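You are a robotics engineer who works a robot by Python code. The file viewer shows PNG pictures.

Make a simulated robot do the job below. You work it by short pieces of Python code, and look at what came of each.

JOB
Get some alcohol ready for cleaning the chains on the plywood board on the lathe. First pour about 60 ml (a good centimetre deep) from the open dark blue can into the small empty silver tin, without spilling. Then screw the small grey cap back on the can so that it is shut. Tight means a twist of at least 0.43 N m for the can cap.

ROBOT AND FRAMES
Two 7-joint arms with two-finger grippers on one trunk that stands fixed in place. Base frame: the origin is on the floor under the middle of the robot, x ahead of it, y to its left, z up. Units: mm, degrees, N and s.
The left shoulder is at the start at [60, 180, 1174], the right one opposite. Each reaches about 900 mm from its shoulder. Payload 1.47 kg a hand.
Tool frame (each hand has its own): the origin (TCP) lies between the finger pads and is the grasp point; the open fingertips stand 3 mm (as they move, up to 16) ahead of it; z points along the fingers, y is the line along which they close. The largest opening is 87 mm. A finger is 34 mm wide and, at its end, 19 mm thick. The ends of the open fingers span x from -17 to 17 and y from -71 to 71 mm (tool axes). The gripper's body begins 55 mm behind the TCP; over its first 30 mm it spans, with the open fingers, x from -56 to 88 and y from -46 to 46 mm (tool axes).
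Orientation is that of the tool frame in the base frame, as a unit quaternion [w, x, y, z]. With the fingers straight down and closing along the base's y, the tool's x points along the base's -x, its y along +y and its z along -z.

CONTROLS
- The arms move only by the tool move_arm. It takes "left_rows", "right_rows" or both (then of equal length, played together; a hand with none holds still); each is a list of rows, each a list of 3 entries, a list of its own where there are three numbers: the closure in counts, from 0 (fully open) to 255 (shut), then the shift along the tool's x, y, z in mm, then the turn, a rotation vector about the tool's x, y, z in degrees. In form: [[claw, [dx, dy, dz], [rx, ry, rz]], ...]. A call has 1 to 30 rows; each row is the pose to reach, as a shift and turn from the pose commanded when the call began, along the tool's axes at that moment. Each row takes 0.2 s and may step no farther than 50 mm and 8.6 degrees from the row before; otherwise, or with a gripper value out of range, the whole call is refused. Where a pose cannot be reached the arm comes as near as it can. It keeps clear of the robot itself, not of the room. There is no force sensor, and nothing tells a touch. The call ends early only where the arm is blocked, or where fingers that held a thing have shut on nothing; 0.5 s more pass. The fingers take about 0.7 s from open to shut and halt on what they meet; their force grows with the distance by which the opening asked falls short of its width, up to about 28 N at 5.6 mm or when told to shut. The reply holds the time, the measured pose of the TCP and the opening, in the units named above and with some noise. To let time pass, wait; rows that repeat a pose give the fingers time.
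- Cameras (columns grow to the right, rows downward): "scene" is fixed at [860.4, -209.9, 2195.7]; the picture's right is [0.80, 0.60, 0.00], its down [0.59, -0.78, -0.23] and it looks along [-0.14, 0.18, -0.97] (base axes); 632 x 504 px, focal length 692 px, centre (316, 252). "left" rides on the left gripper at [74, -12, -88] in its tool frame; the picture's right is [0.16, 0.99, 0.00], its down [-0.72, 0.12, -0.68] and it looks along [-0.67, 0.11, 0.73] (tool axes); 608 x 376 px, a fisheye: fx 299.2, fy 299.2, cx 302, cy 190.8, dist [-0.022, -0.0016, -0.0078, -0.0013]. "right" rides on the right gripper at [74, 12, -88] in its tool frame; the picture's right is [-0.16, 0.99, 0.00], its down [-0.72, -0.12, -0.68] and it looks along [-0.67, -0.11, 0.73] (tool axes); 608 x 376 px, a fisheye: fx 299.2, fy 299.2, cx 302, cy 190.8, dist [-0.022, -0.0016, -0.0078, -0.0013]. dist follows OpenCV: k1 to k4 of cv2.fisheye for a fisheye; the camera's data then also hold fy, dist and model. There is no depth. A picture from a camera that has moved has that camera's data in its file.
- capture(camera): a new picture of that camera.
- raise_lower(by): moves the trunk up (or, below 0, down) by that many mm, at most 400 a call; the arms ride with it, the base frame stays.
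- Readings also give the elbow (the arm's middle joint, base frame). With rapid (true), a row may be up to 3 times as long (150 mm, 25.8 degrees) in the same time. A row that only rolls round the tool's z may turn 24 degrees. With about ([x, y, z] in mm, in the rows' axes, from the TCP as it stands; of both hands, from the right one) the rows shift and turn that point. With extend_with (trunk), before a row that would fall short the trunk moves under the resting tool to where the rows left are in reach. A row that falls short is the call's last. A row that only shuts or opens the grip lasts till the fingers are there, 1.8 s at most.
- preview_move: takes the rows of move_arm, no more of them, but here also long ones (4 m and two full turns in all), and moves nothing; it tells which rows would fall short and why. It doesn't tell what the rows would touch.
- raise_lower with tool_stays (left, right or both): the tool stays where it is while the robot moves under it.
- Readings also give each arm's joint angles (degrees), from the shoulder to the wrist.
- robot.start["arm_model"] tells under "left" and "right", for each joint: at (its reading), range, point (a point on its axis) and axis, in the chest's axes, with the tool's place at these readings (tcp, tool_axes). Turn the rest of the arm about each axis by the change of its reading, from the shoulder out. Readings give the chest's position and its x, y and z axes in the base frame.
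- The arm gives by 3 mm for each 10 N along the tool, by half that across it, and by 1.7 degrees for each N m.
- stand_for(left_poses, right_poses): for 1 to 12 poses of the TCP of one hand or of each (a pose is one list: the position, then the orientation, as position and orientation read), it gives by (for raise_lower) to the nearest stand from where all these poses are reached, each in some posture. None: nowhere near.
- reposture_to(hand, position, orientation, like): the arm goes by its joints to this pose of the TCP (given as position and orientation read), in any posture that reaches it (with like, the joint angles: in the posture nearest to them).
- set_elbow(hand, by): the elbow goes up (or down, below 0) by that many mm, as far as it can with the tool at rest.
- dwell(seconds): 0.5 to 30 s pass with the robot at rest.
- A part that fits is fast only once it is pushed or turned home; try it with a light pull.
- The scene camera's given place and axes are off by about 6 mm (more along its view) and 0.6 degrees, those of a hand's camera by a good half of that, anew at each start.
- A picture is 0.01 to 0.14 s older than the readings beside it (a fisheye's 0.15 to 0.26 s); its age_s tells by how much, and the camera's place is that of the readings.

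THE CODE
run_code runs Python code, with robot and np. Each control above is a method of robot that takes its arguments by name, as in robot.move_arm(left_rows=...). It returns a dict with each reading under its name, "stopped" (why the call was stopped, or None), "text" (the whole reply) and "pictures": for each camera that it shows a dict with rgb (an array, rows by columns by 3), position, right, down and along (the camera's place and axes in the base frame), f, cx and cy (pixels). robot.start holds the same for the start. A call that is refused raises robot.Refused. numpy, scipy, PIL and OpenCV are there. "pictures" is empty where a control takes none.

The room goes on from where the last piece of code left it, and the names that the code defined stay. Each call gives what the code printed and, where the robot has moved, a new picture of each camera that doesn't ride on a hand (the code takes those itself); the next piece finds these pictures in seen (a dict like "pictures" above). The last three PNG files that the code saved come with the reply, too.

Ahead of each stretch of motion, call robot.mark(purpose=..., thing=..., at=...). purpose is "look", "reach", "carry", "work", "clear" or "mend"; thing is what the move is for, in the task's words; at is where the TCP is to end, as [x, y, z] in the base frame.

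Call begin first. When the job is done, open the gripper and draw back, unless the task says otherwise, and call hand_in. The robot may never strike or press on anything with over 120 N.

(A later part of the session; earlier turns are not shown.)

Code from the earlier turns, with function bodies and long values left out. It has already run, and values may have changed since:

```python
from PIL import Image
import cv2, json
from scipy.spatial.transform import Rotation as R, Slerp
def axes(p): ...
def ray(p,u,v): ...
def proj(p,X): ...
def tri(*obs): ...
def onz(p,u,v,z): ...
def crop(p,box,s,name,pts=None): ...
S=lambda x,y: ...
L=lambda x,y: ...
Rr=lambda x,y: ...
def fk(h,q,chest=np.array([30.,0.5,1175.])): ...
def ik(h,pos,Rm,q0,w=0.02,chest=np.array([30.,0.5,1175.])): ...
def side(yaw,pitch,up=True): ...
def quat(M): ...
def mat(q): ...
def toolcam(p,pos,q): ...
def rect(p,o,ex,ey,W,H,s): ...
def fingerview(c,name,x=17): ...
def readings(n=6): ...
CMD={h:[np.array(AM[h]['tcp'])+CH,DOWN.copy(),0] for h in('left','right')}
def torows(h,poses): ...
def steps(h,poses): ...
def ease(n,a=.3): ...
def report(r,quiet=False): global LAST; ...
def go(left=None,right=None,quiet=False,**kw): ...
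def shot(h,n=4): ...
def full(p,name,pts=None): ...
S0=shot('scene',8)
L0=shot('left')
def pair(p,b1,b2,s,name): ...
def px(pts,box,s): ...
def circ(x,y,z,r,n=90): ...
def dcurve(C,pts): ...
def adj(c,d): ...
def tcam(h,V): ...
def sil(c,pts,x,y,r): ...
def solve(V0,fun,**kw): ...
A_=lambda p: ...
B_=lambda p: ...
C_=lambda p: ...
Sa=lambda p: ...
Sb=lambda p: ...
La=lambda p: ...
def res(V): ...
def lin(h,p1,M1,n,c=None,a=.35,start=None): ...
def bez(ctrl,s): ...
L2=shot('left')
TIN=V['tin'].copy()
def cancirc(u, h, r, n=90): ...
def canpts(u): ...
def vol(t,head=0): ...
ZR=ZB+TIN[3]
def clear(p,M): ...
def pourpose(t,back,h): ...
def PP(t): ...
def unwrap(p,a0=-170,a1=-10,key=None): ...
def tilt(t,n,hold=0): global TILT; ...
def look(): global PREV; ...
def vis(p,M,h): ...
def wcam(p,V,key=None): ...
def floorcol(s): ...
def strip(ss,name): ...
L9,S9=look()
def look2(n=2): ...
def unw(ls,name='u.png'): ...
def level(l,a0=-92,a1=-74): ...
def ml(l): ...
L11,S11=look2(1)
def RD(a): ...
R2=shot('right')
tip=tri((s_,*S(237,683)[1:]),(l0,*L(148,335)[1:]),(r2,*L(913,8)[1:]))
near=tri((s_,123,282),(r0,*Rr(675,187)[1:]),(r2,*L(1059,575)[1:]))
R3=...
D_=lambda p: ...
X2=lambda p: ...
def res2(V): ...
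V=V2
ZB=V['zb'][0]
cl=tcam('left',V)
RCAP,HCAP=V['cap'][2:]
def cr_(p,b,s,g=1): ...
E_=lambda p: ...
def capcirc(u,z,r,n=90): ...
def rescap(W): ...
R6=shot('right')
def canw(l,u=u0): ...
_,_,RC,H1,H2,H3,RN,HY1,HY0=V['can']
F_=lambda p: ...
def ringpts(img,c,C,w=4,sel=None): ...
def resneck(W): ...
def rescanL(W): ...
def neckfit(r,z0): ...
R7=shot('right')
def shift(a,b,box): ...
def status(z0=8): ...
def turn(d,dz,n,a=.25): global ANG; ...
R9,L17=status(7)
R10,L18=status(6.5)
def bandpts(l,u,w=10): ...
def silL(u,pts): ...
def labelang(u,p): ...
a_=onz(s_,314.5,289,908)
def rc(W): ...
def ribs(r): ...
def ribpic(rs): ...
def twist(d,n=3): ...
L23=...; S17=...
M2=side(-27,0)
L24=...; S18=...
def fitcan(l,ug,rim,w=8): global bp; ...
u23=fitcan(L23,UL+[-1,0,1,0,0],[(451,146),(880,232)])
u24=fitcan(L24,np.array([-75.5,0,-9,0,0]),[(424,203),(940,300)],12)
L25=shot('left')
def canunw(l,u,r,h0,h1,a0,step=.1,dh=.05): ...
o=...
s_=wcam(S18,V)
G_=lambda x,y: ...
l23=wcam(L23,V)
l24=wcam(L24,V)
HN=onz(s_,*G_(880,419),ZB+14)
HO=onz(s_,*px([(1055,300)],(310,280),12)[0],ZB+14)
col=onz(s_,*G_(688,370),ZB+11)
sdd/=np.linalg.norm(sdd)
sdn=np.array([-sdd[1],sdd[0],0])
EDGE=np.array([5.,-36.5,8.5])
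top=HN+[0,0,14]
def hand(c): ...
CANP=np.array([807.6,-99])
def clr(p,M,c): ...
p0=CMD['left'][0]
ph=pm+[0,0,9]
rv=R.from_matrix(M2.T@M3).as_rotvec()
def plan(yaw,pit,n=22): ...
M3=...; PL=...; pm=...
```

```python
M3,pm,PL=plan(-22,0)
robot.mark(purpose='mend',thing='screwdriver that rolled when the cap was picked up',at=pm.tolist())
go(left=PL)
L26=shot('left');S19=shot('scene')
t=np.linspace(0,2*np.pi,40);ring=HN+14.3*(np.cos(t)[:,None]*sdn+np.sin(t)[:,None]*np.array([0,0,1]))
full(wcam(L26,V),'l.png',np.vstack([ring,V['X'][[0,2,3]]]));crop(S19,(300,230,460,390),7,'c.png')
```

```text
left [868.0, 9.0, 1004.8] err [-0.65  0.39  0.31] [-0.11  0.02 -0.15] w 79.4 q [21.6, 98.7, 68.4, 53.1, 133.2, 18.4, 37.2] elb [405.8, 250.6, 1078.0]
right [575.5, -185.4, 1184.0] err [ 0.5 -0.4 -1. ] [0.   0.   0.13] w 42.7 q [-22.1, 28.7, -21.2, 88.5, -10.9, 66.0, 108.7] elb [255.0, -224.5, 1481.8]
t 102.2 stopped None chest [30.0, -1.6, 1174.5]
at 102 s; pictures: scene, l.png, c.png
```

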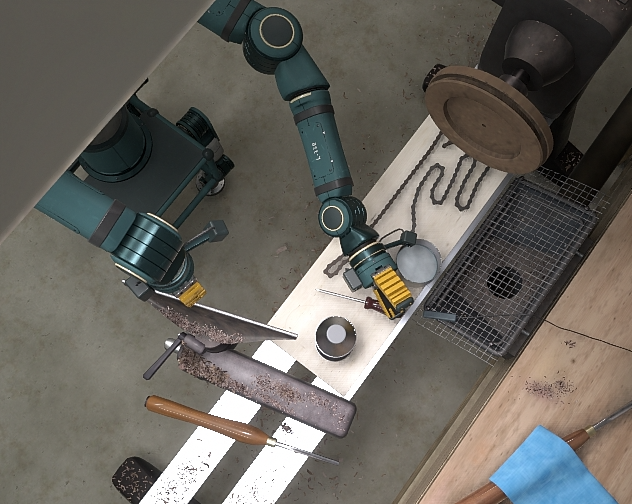

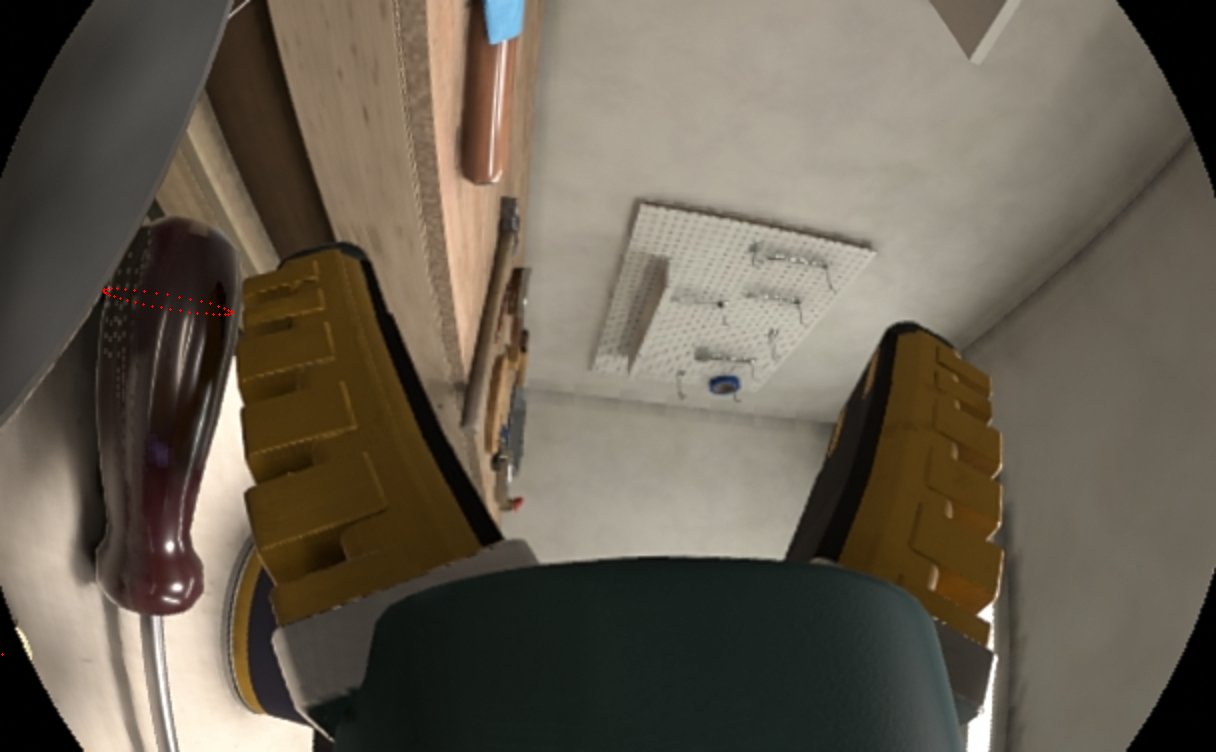

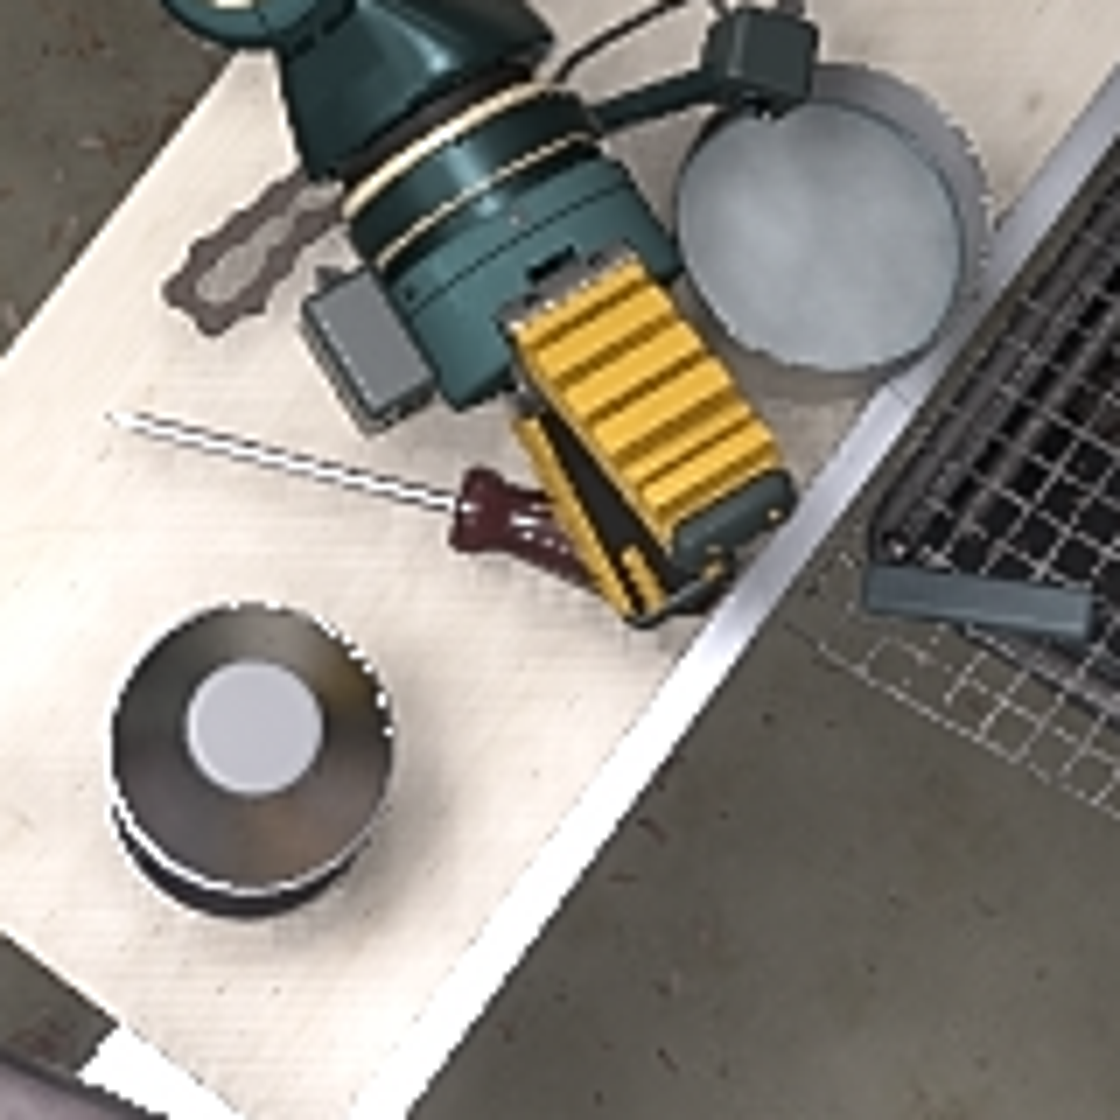

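```python
go(left=lin('left',pm-[0,0,.5],M3,5,a=.5))
L27=shot('left');S20=shot('scene')
Image.fromarray(np.hstack([cr_(p,(30,90,200,376),4,.7) for p in(L26,L27)])).save('l.png');crop(S20,(300,230,460,390),7,'c.png')
```

```text
left [868.0, 9.8, 998.1] err [-0.65  1.19  3.11] [-0.13 -0.09 -0.13] w 77.9 q [21.6, 99.8, 69.3, 52.1, 130.4, 18.0, 38.6] elb [404.4, 248.3, 1072.2]
right [574.9, -185.4, 1184.2] err [-0.1 -0.4 -0.8] [0.   0.   0.13] w 42.7 q [-22.1, 28.7, -21.2, 88.5, -10.9, 66.0, 108.7] elb [255.0, -224.5, 1481.8]
t 103.5 stopped None chest [29.4, -1.5, 1174.6]
at 104 s; pictures: scene, l.png, c.png
```

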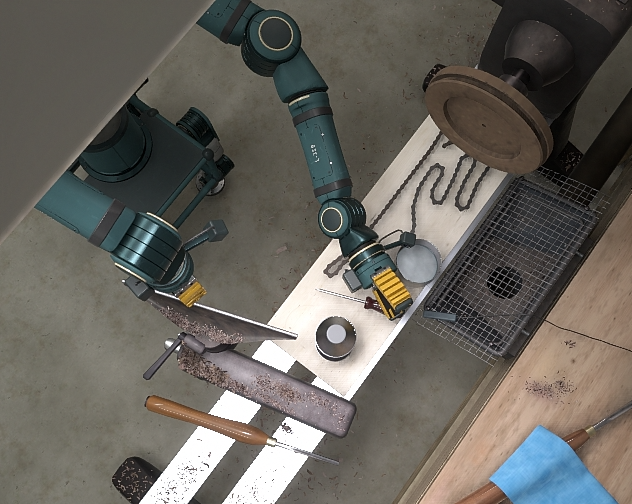

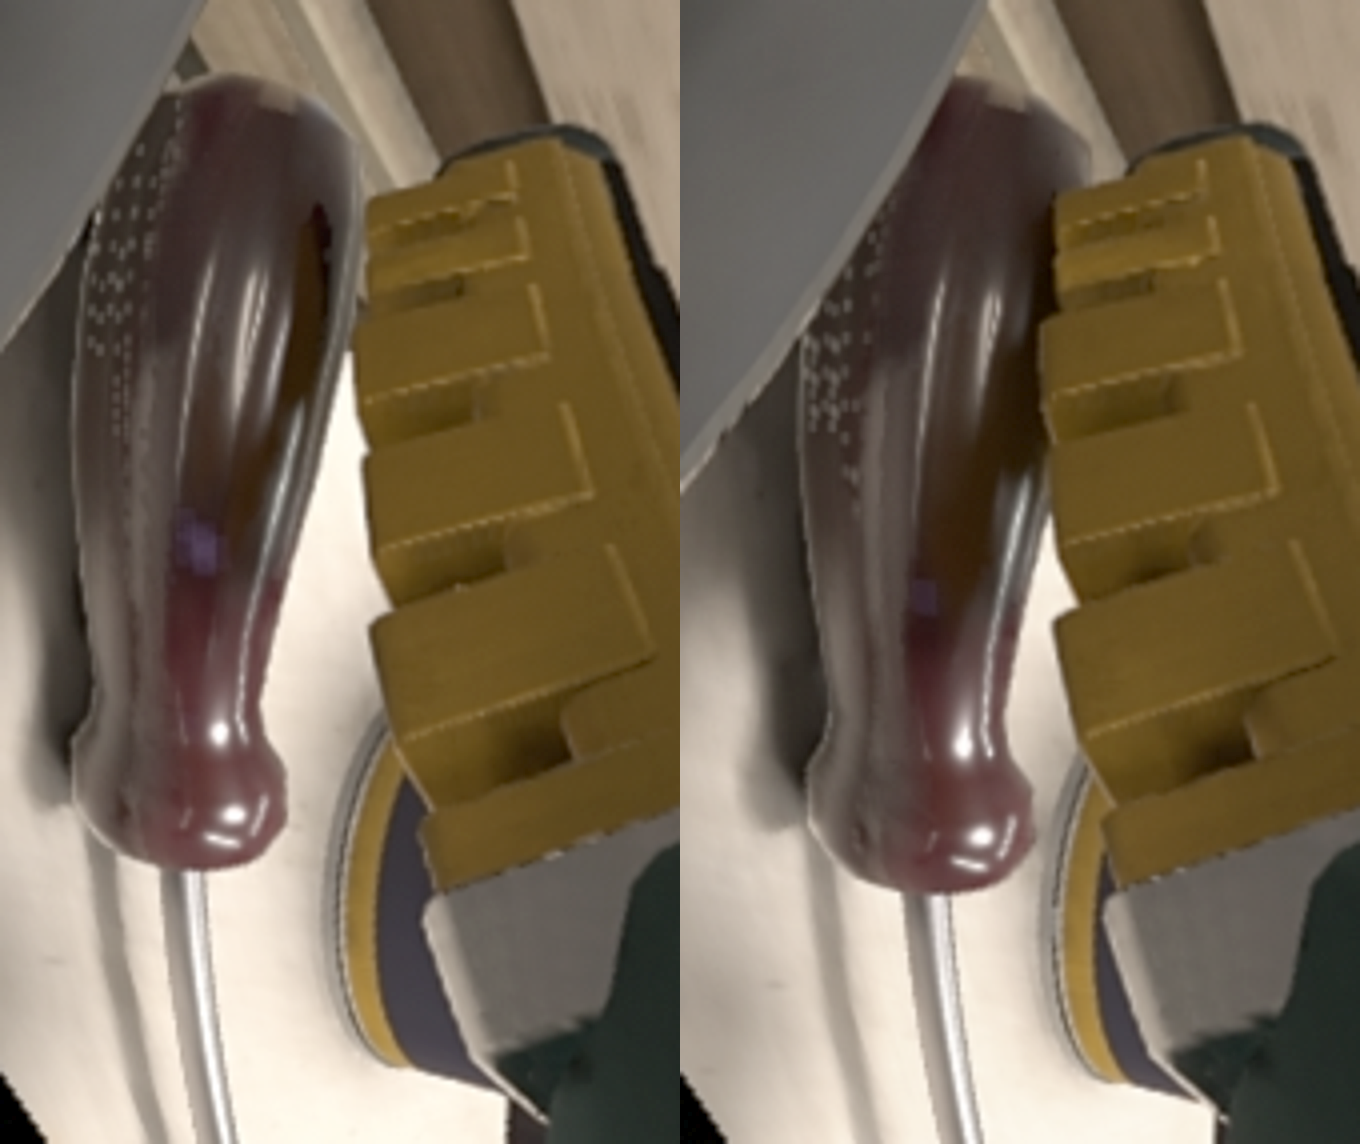

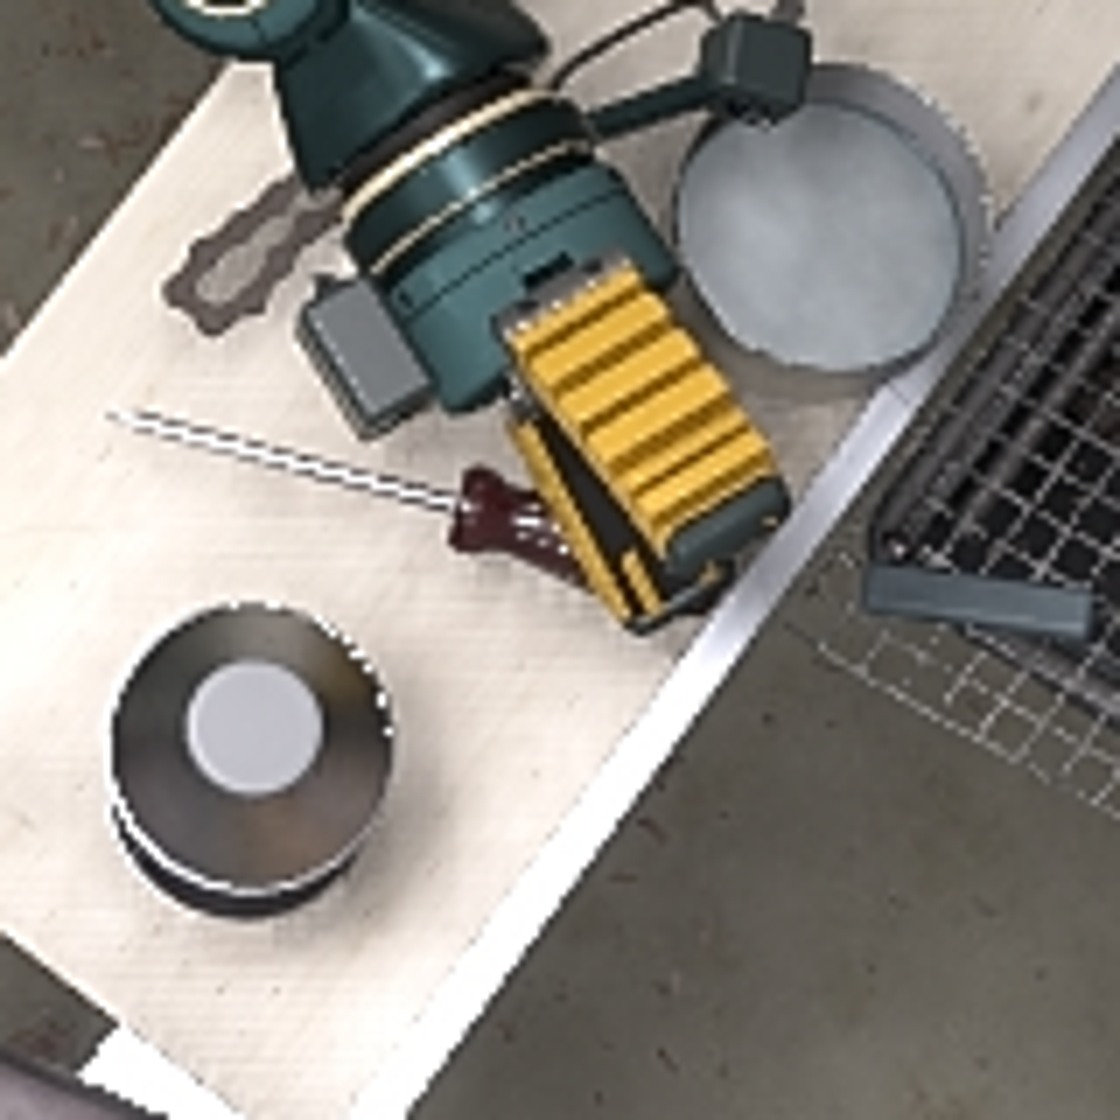

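```python
pa=CMD['left'][0]
go(left=[(pa+17*s*sdn+[0,0,1.3*min(1,s*6)],M3,25) for s in ease(7,.4)])
L28=shot('left');S21=shot('scene')
Image.fromarray(np.hstack([cr_(p,(30,90,200,376),4,.7) for p in(L27,L28)])).save('l.png')
Image.fromarray(np.vstack([cr_(p,(310,280,420,325),9,.7) for p in(S0,S20,S21)])).save('b.png')
```

```text
left [862.2, 24.5, 998.0] err [-0.04  0.15  1.71] [-0.29 -0.   -0.08] w 78.3 q [24.4, 98.7, 68.5, 55.7, 131.3, 18.7, 38.0] elb [398.4, 265.4, 1070.3]
right [575.3, -185.5, 1184.1] err [ 0.3 -0.5 -0.9] [0.   0.   0.13] w 42.7 q [-22.1, 28.7, -21.2, 88.5, -10.9, 66.0, 108.7] elb [255.0, -224.5, 1481.8]
t 105.2 stopped None chest [29.8, -1.6, 1174.5]
at 105 s; pictures: scene, l.png, b.png
```

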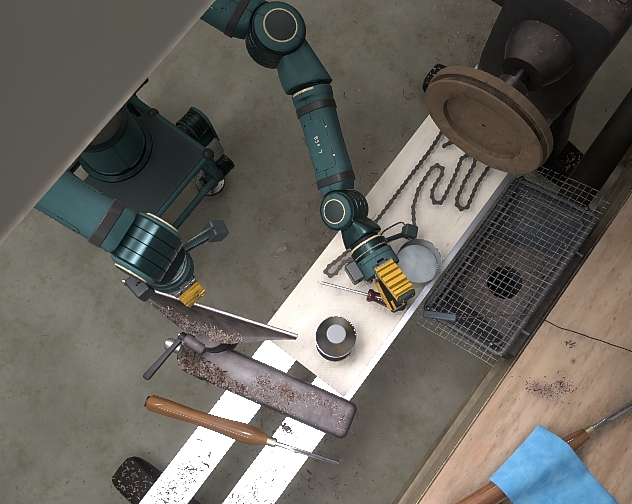

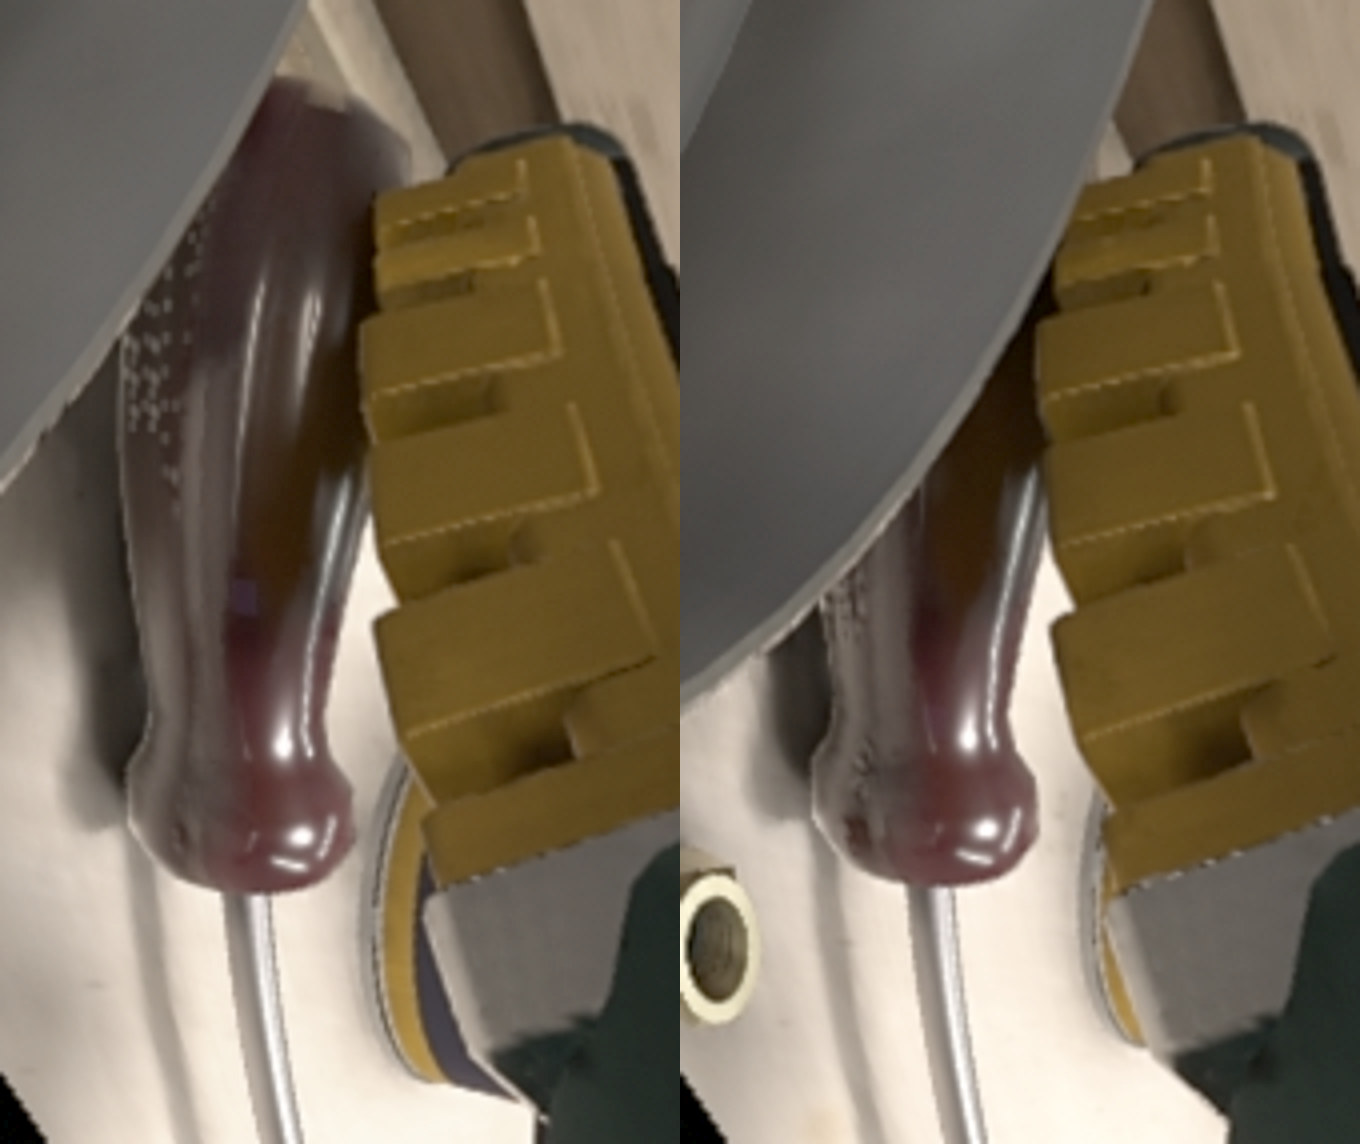

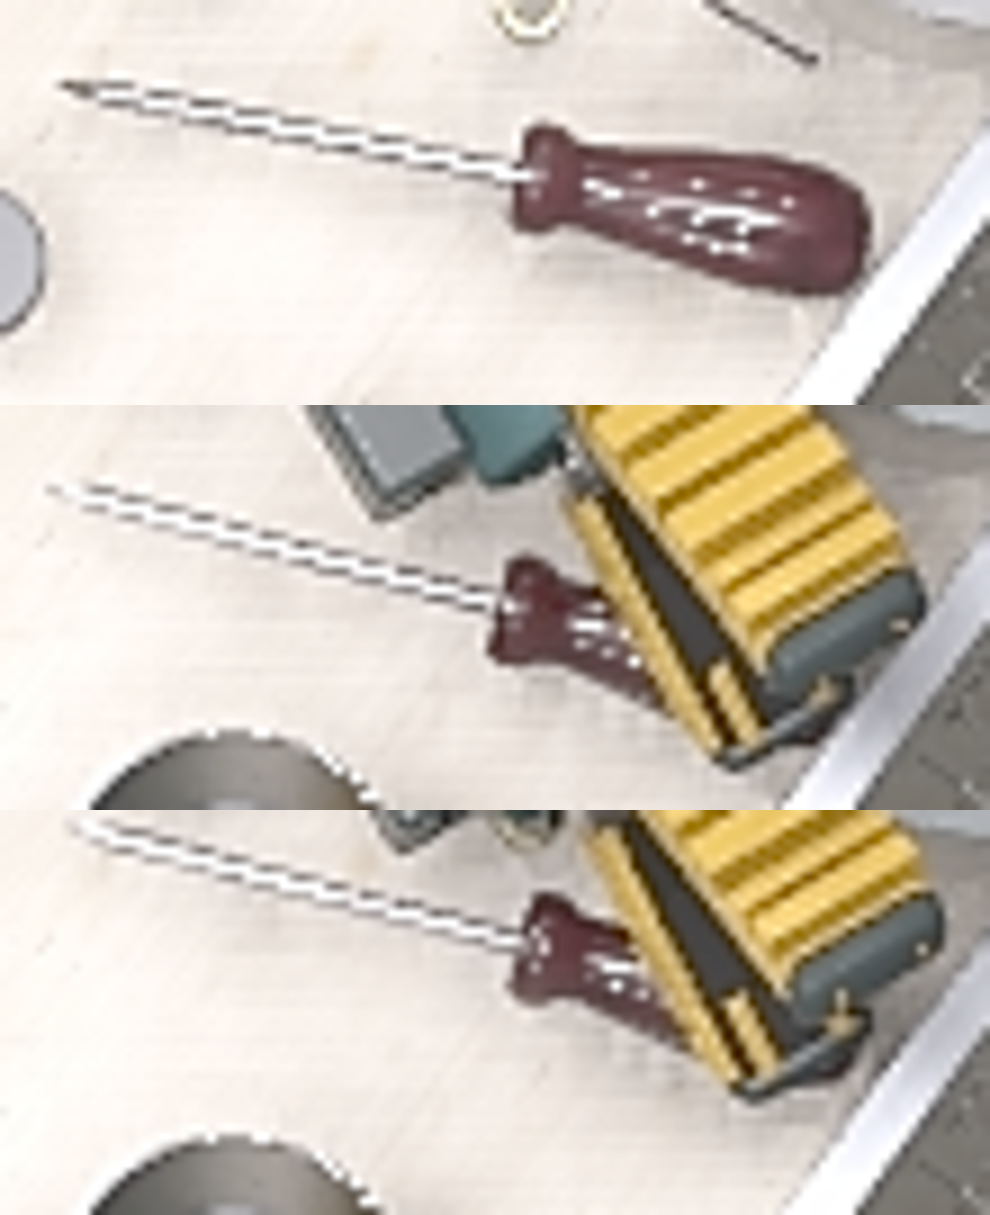

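```python
def sdview(p,A,B,l0,l1,w,s):
    c=wcam(p,V);d=(B-A)/np.linalg.norm(B-A);mid=A+d*(l0+l1)/2;v=c['position']-mid;dist=np.linalg.norm(v);v-=d*(v@d);v/=np.linalg.norm(v);e=np.cross(d,v)
    a=rect(c,A+d*l0-e*w,d,e,l1-l0,2*w,s).copy();n=np.cross([0,0,1],d)
    cv2.putText(a,'%s t=%.0f az %.0f d %.0f'%(p['hand'],p['t'],np.degrees(np.arctan2(v@n,v[2])),dist),(3,14),0,.5,(255,0,0));return a
A0_,B0_=V['X'][1].copy(),HO.copy();A1_,B1_=a_.copy(),HN.copy()
bef=[sdview(p,A0_,B0_,-8,28,9,14) for p in(S0,L0,R2,R3)];aft=[sdview(p,A1_,B1_,-8,28,9,14) for p in(S19,R6,R7,R9)]
Image.fromarray(np.hstack([np.vstack(bef),np.vstack(aft)])).save('a.png')
g=lambda a:(255*(a/255.)**.7).astype(np.uint8)
bef=[sdview(p,A0_,B0_,85,175,18,7) for p in(S0,L0,L2,L9,L11)];aft=[sdview(p,A1_,B1_,85,175,18,7) for p in(S17,R10,L23,L24,L26)]
Image.fromarray(g(np.hstack([np.vstack(bef),np.vstack(aft)]))).save('b.png')
```

```text
at 105 s; pictures: a.png, b.png
```

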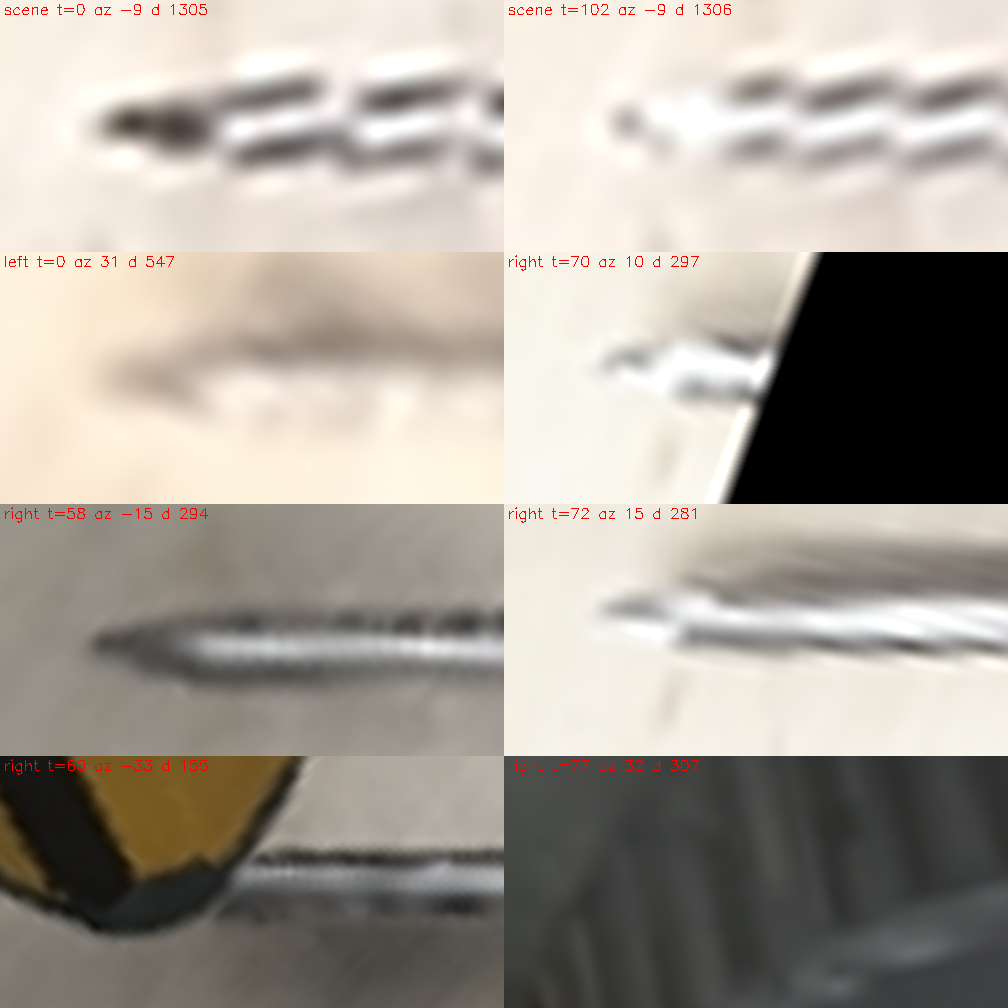

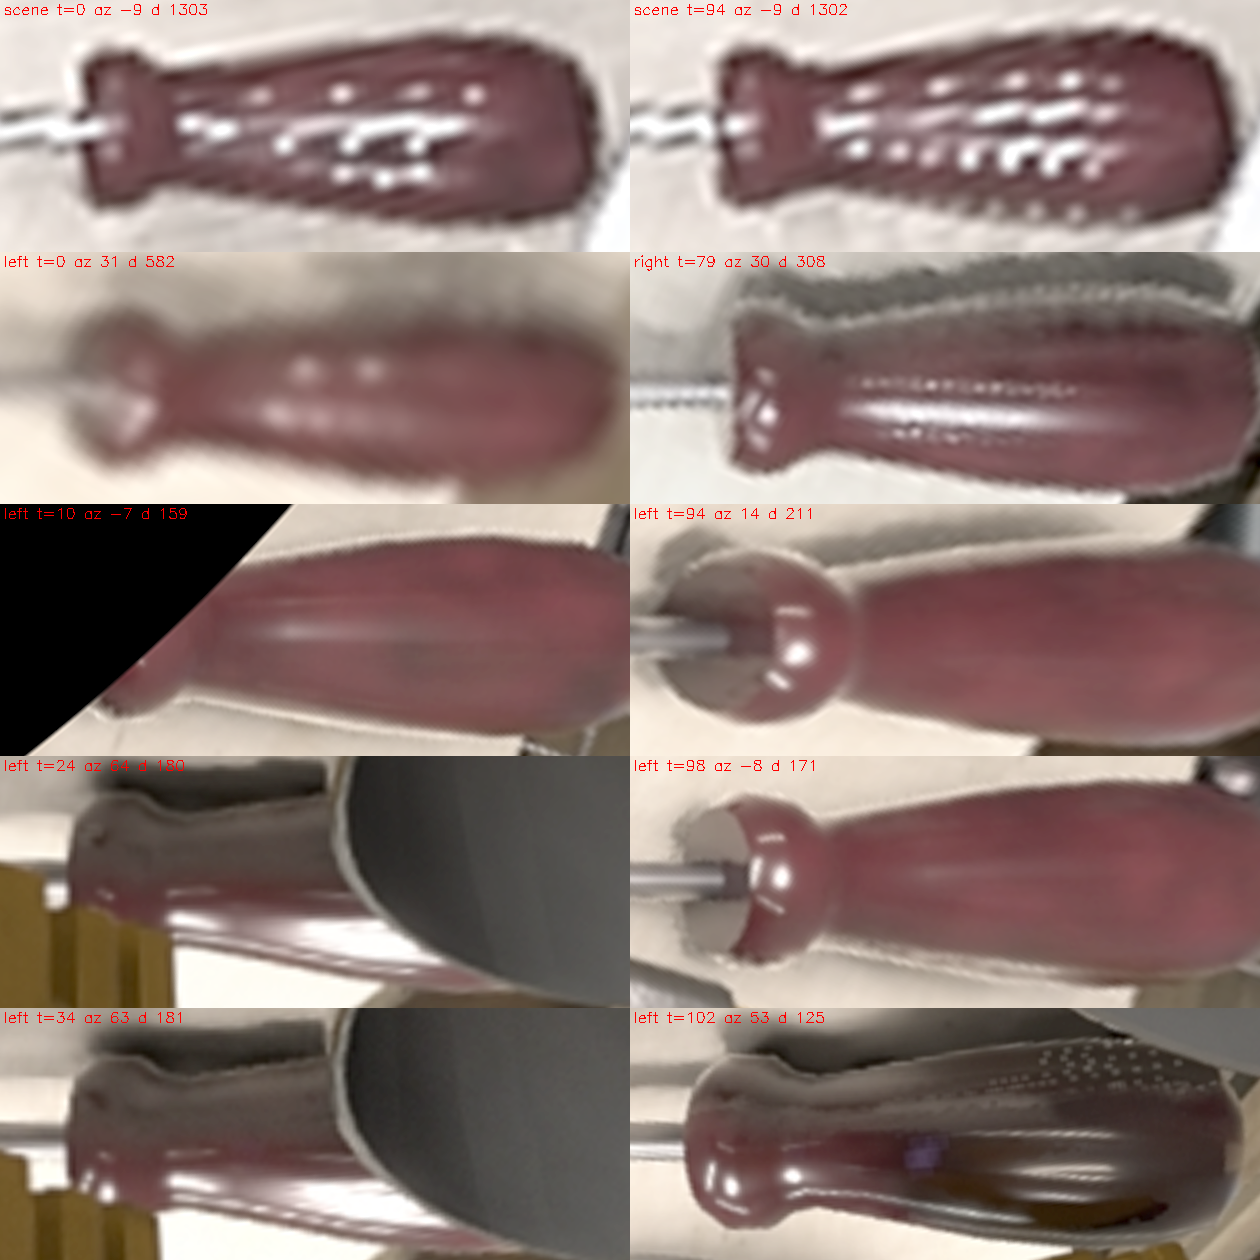

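```python
Hc=HN+15*sdn;pa=CMD['left'][0].copy()
def rock(th,lift,phi=0):
    Q=R.from_rotvec(sdd*np.radians(th-phi)).as_matrix()
    return (Hc+14.3*np.radians(phi)*sdn+Q@(pa+[0,0,lift]-Hc),Q@M3,25)
PL1=[rock(0,2.5),rock(2,6),rock(7,7.5),rock(13,7.5),rock(17,6),rock(18,3.5),rock(18,1.5),rock(18,0)]
PL2=[rock(18,0,18*s) for s in ease(7,.4)]
print(np.min([clr(*x) for x in PL1+PL2],0),steps('left',PL1+PL2))
pv=robot.preview_move(left_rows=torows('left',PL1+PL2));print(pv['text'])
if pv['text'].startswith('every'):
    robot.mark(purpose='mend',thing='screwdriver that rolled when the cap was picked up',at=PL2[-1][0].tolist())
    go(left=PL1)
    L29=shot('left');S22=shot('scene');full(L29,'l.png')
    Image.fromarray(np.vstack([cr_(p,(310,272,420,322),8,.7) for p in(S0,S21,S22)])).save('b.png')
```

```text
[ 31.04  15.55  -2.7  117.53  23.79] (np.float64(9.50155556832346), np.float64(5.999999999999999))
every row is in reach
left [871.8, 0.7, 991.8] err [ 0.09 -0.37  2.43] [ 0.24 -0.12  0.12] w 78.3 q [9.8, 84.9, 35.8, 52.2, 163.4, 19.2, 32.1] elb [425.9, 218.2, 1165.5]
right [574.6, -184.9, 1185.1] err [-0.4  0.1  0.1] [0.   0.   0.13] w 42.7 q [-22.0, 28.7, -21.2, 88.7, -10.9, 65.8, 108.7] elb [255.3, -222.1, 1484.0]
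t 107.1 stopped None chest [30.2, 0.2, 1175.7]
at 107 s; pictures: scene, l.png, b.png
```

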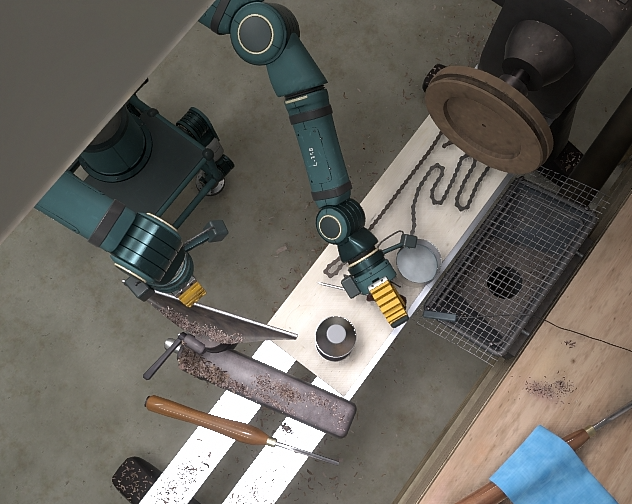

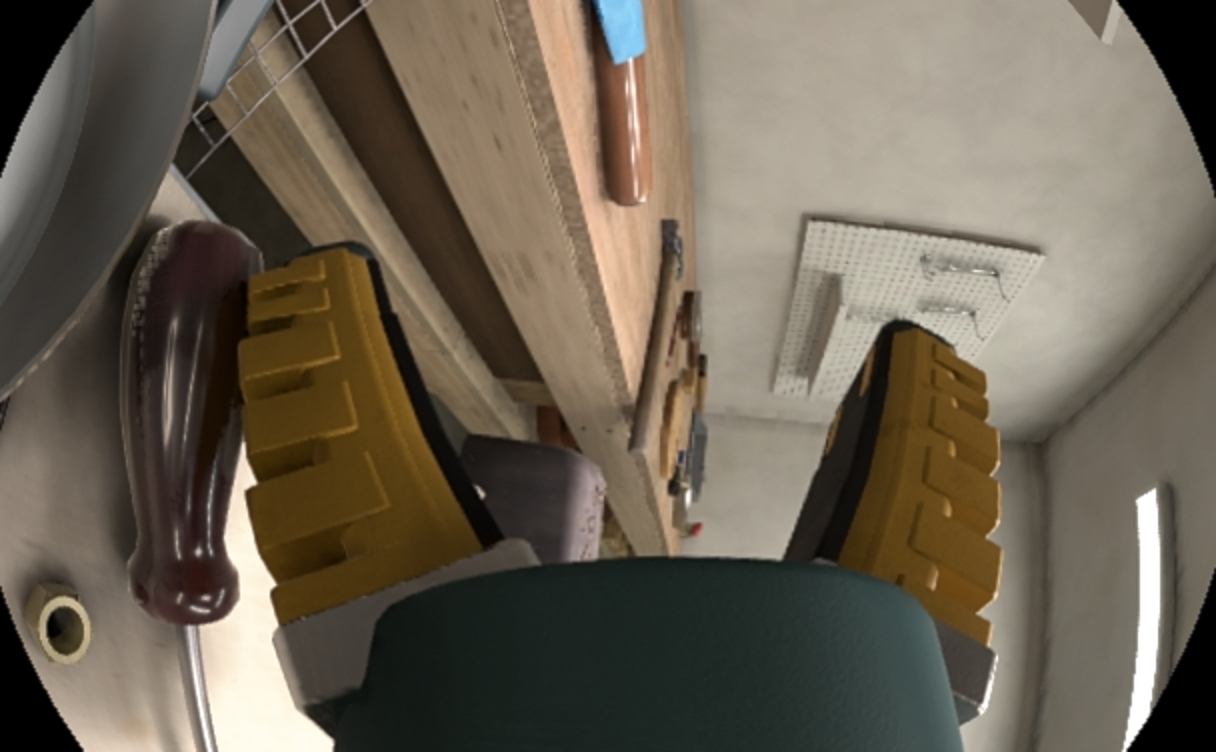

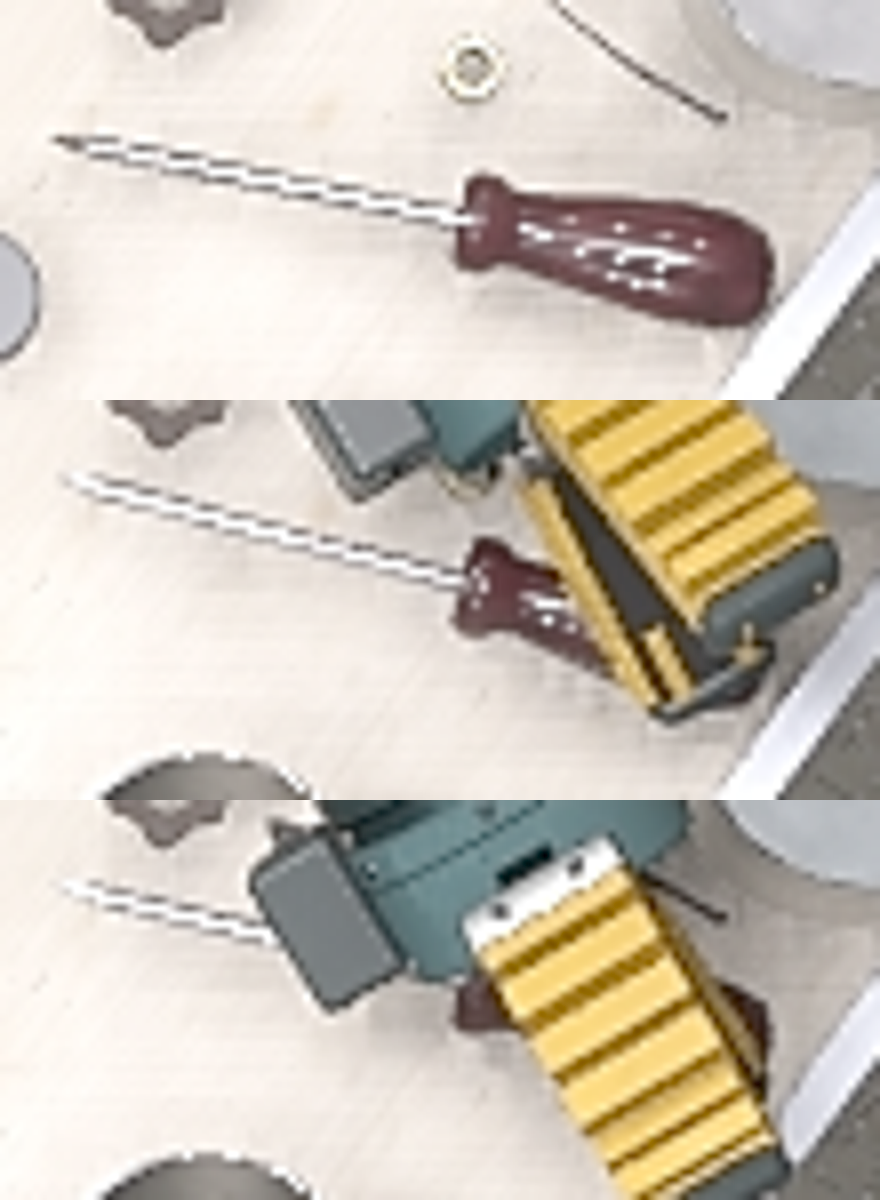

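```python
go(left=PL2)
L30=shot('left');S23=shot('scene')
Image.fromarray(np.hstack([cr_(p,(0,90,170,376),4,.7) for p in(L29,L30)])).save('l.png')
Image.fromarray(np.vstack([cr_(p,(310,272,420,322),8,.7) for p in(S0,S21,S23)])).save('b.png')
```

```text
left [860.5, 26.9, 998.5] err [-0.04 -1.61  2.21] [0.25 0.07 0.21] w 79.0 q [21.8, 92.5, 55.4, 56.6, 133.4, 24.4, 49.5] elb [409.4, 270.8, 1105.9]
right [574.9, -184.6, 1185.1] err [-0.1  0.4  0.1] [0.   0.   0.13] w 42.7 q [-22.1, 28.7, -21.2, 88.6, -10.9, 65.8, 108.7] elb [255.3, -222.1, 1484.0]
t 108.9 stopped None chest [30.5, 0.3, 1175.7]
at 109 s; pictures: scene, l.png, b.png
```

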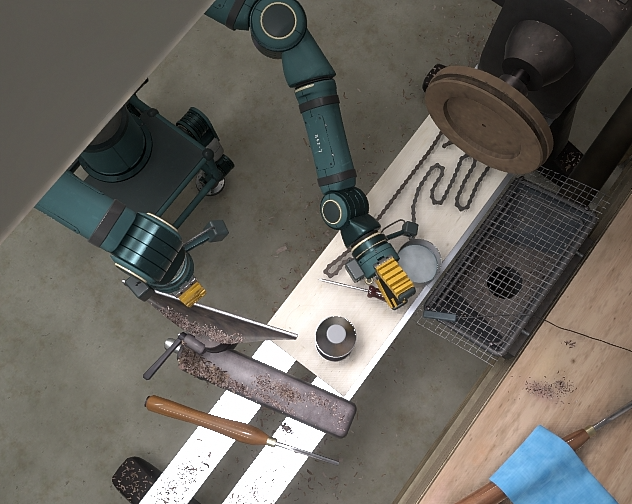

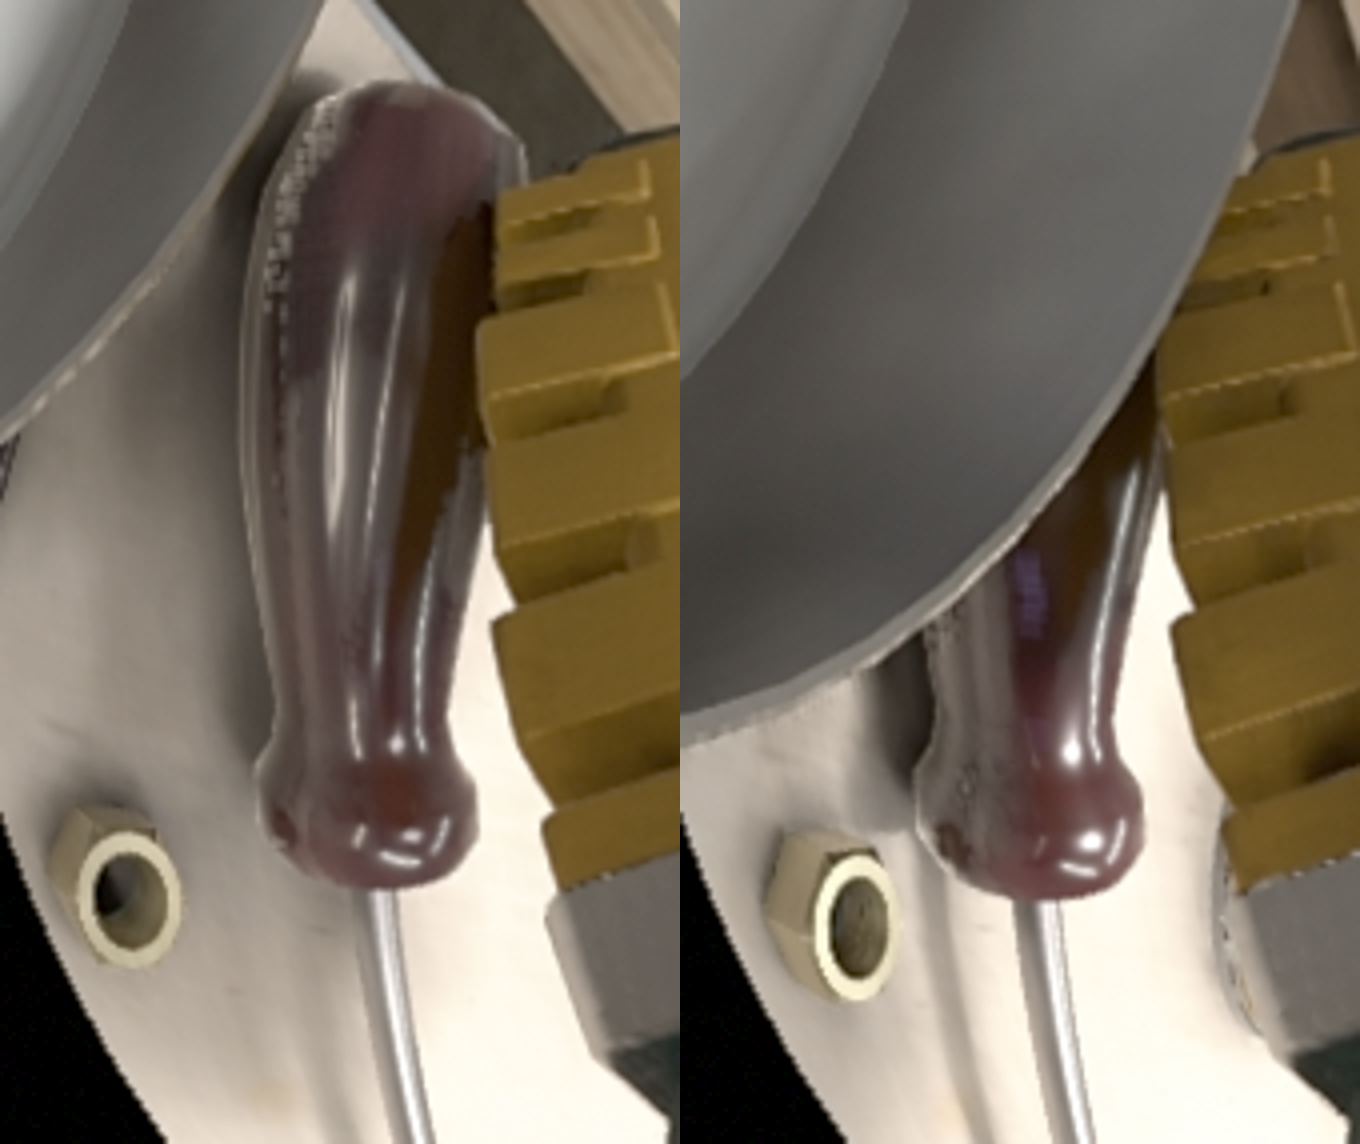

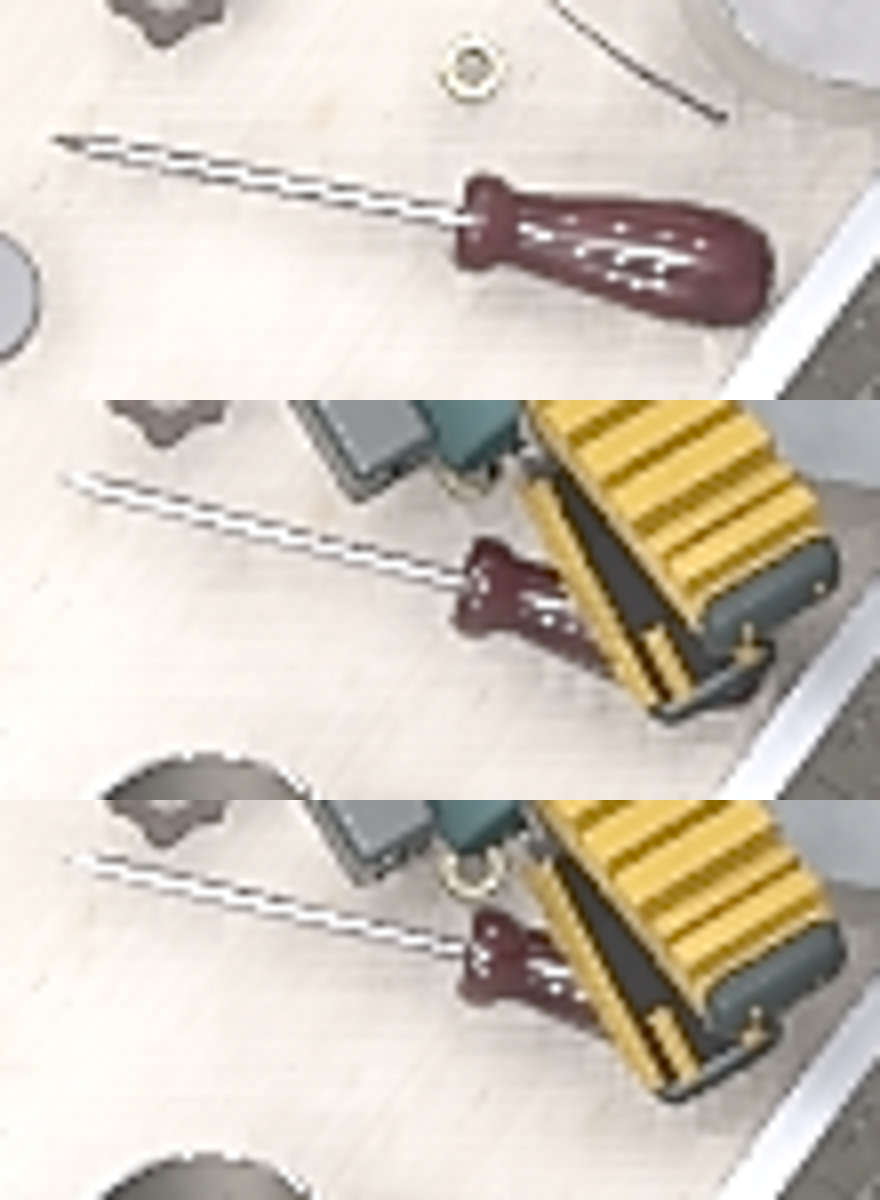

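```python
pa=CMD['left'][0].copy();pb=np.array([722.,0,1018])
PL=[(bez([pa,pa+[0,0,25],pa+[-25,-3,30],pb],s),M3,25) for s in ease(14,.4)]
print(np.min([clr(*x) for x in PL[3:]],0))
pv=robot.preview_move(left_rows=torows('left',PL));print(pv['text'])
if pv['text'].startswith('every'):
    robot.mark(purpose='clear',thing='screwdriver and can',at=pb.tolist())
    go(left=PL)
    L31=shot('left',8);S24=shot('scene',8);full(L31,'l.png')
    Image.fromarray(np.vstack([cr_(p,(310,272,420,322),9,.7) for p in(S0,S18,S24)])).save('b.png')
```

```text
[ 63.12  17.05  13.92 116.62  39.32]
every row is in reach
left [722.6, 0.7, 1018.3] err [0.6 0.7 0.3] [ 0.23 -0.04  0.32] w 79.5 q [30.2, 80.7, 49.3, 97.1, 154.4, 49.5, 30.9] elb [387.6, 341.3, 1151.6]
right [575.7, -186.3, 1184.8] err [ 0.7 -1.3 -0.2] [0.   0.   0.13] w 42.7 q [-22.1, 28.7, -21.2, 88.6, -10.9, 66.0, 108.7] elb [255.3, -222.1, 1484.0]
t 112.1 stopped None chest [29.9, -0.4, 1174.6]
at 112 s; pictures: scene, l.png, b.png
```

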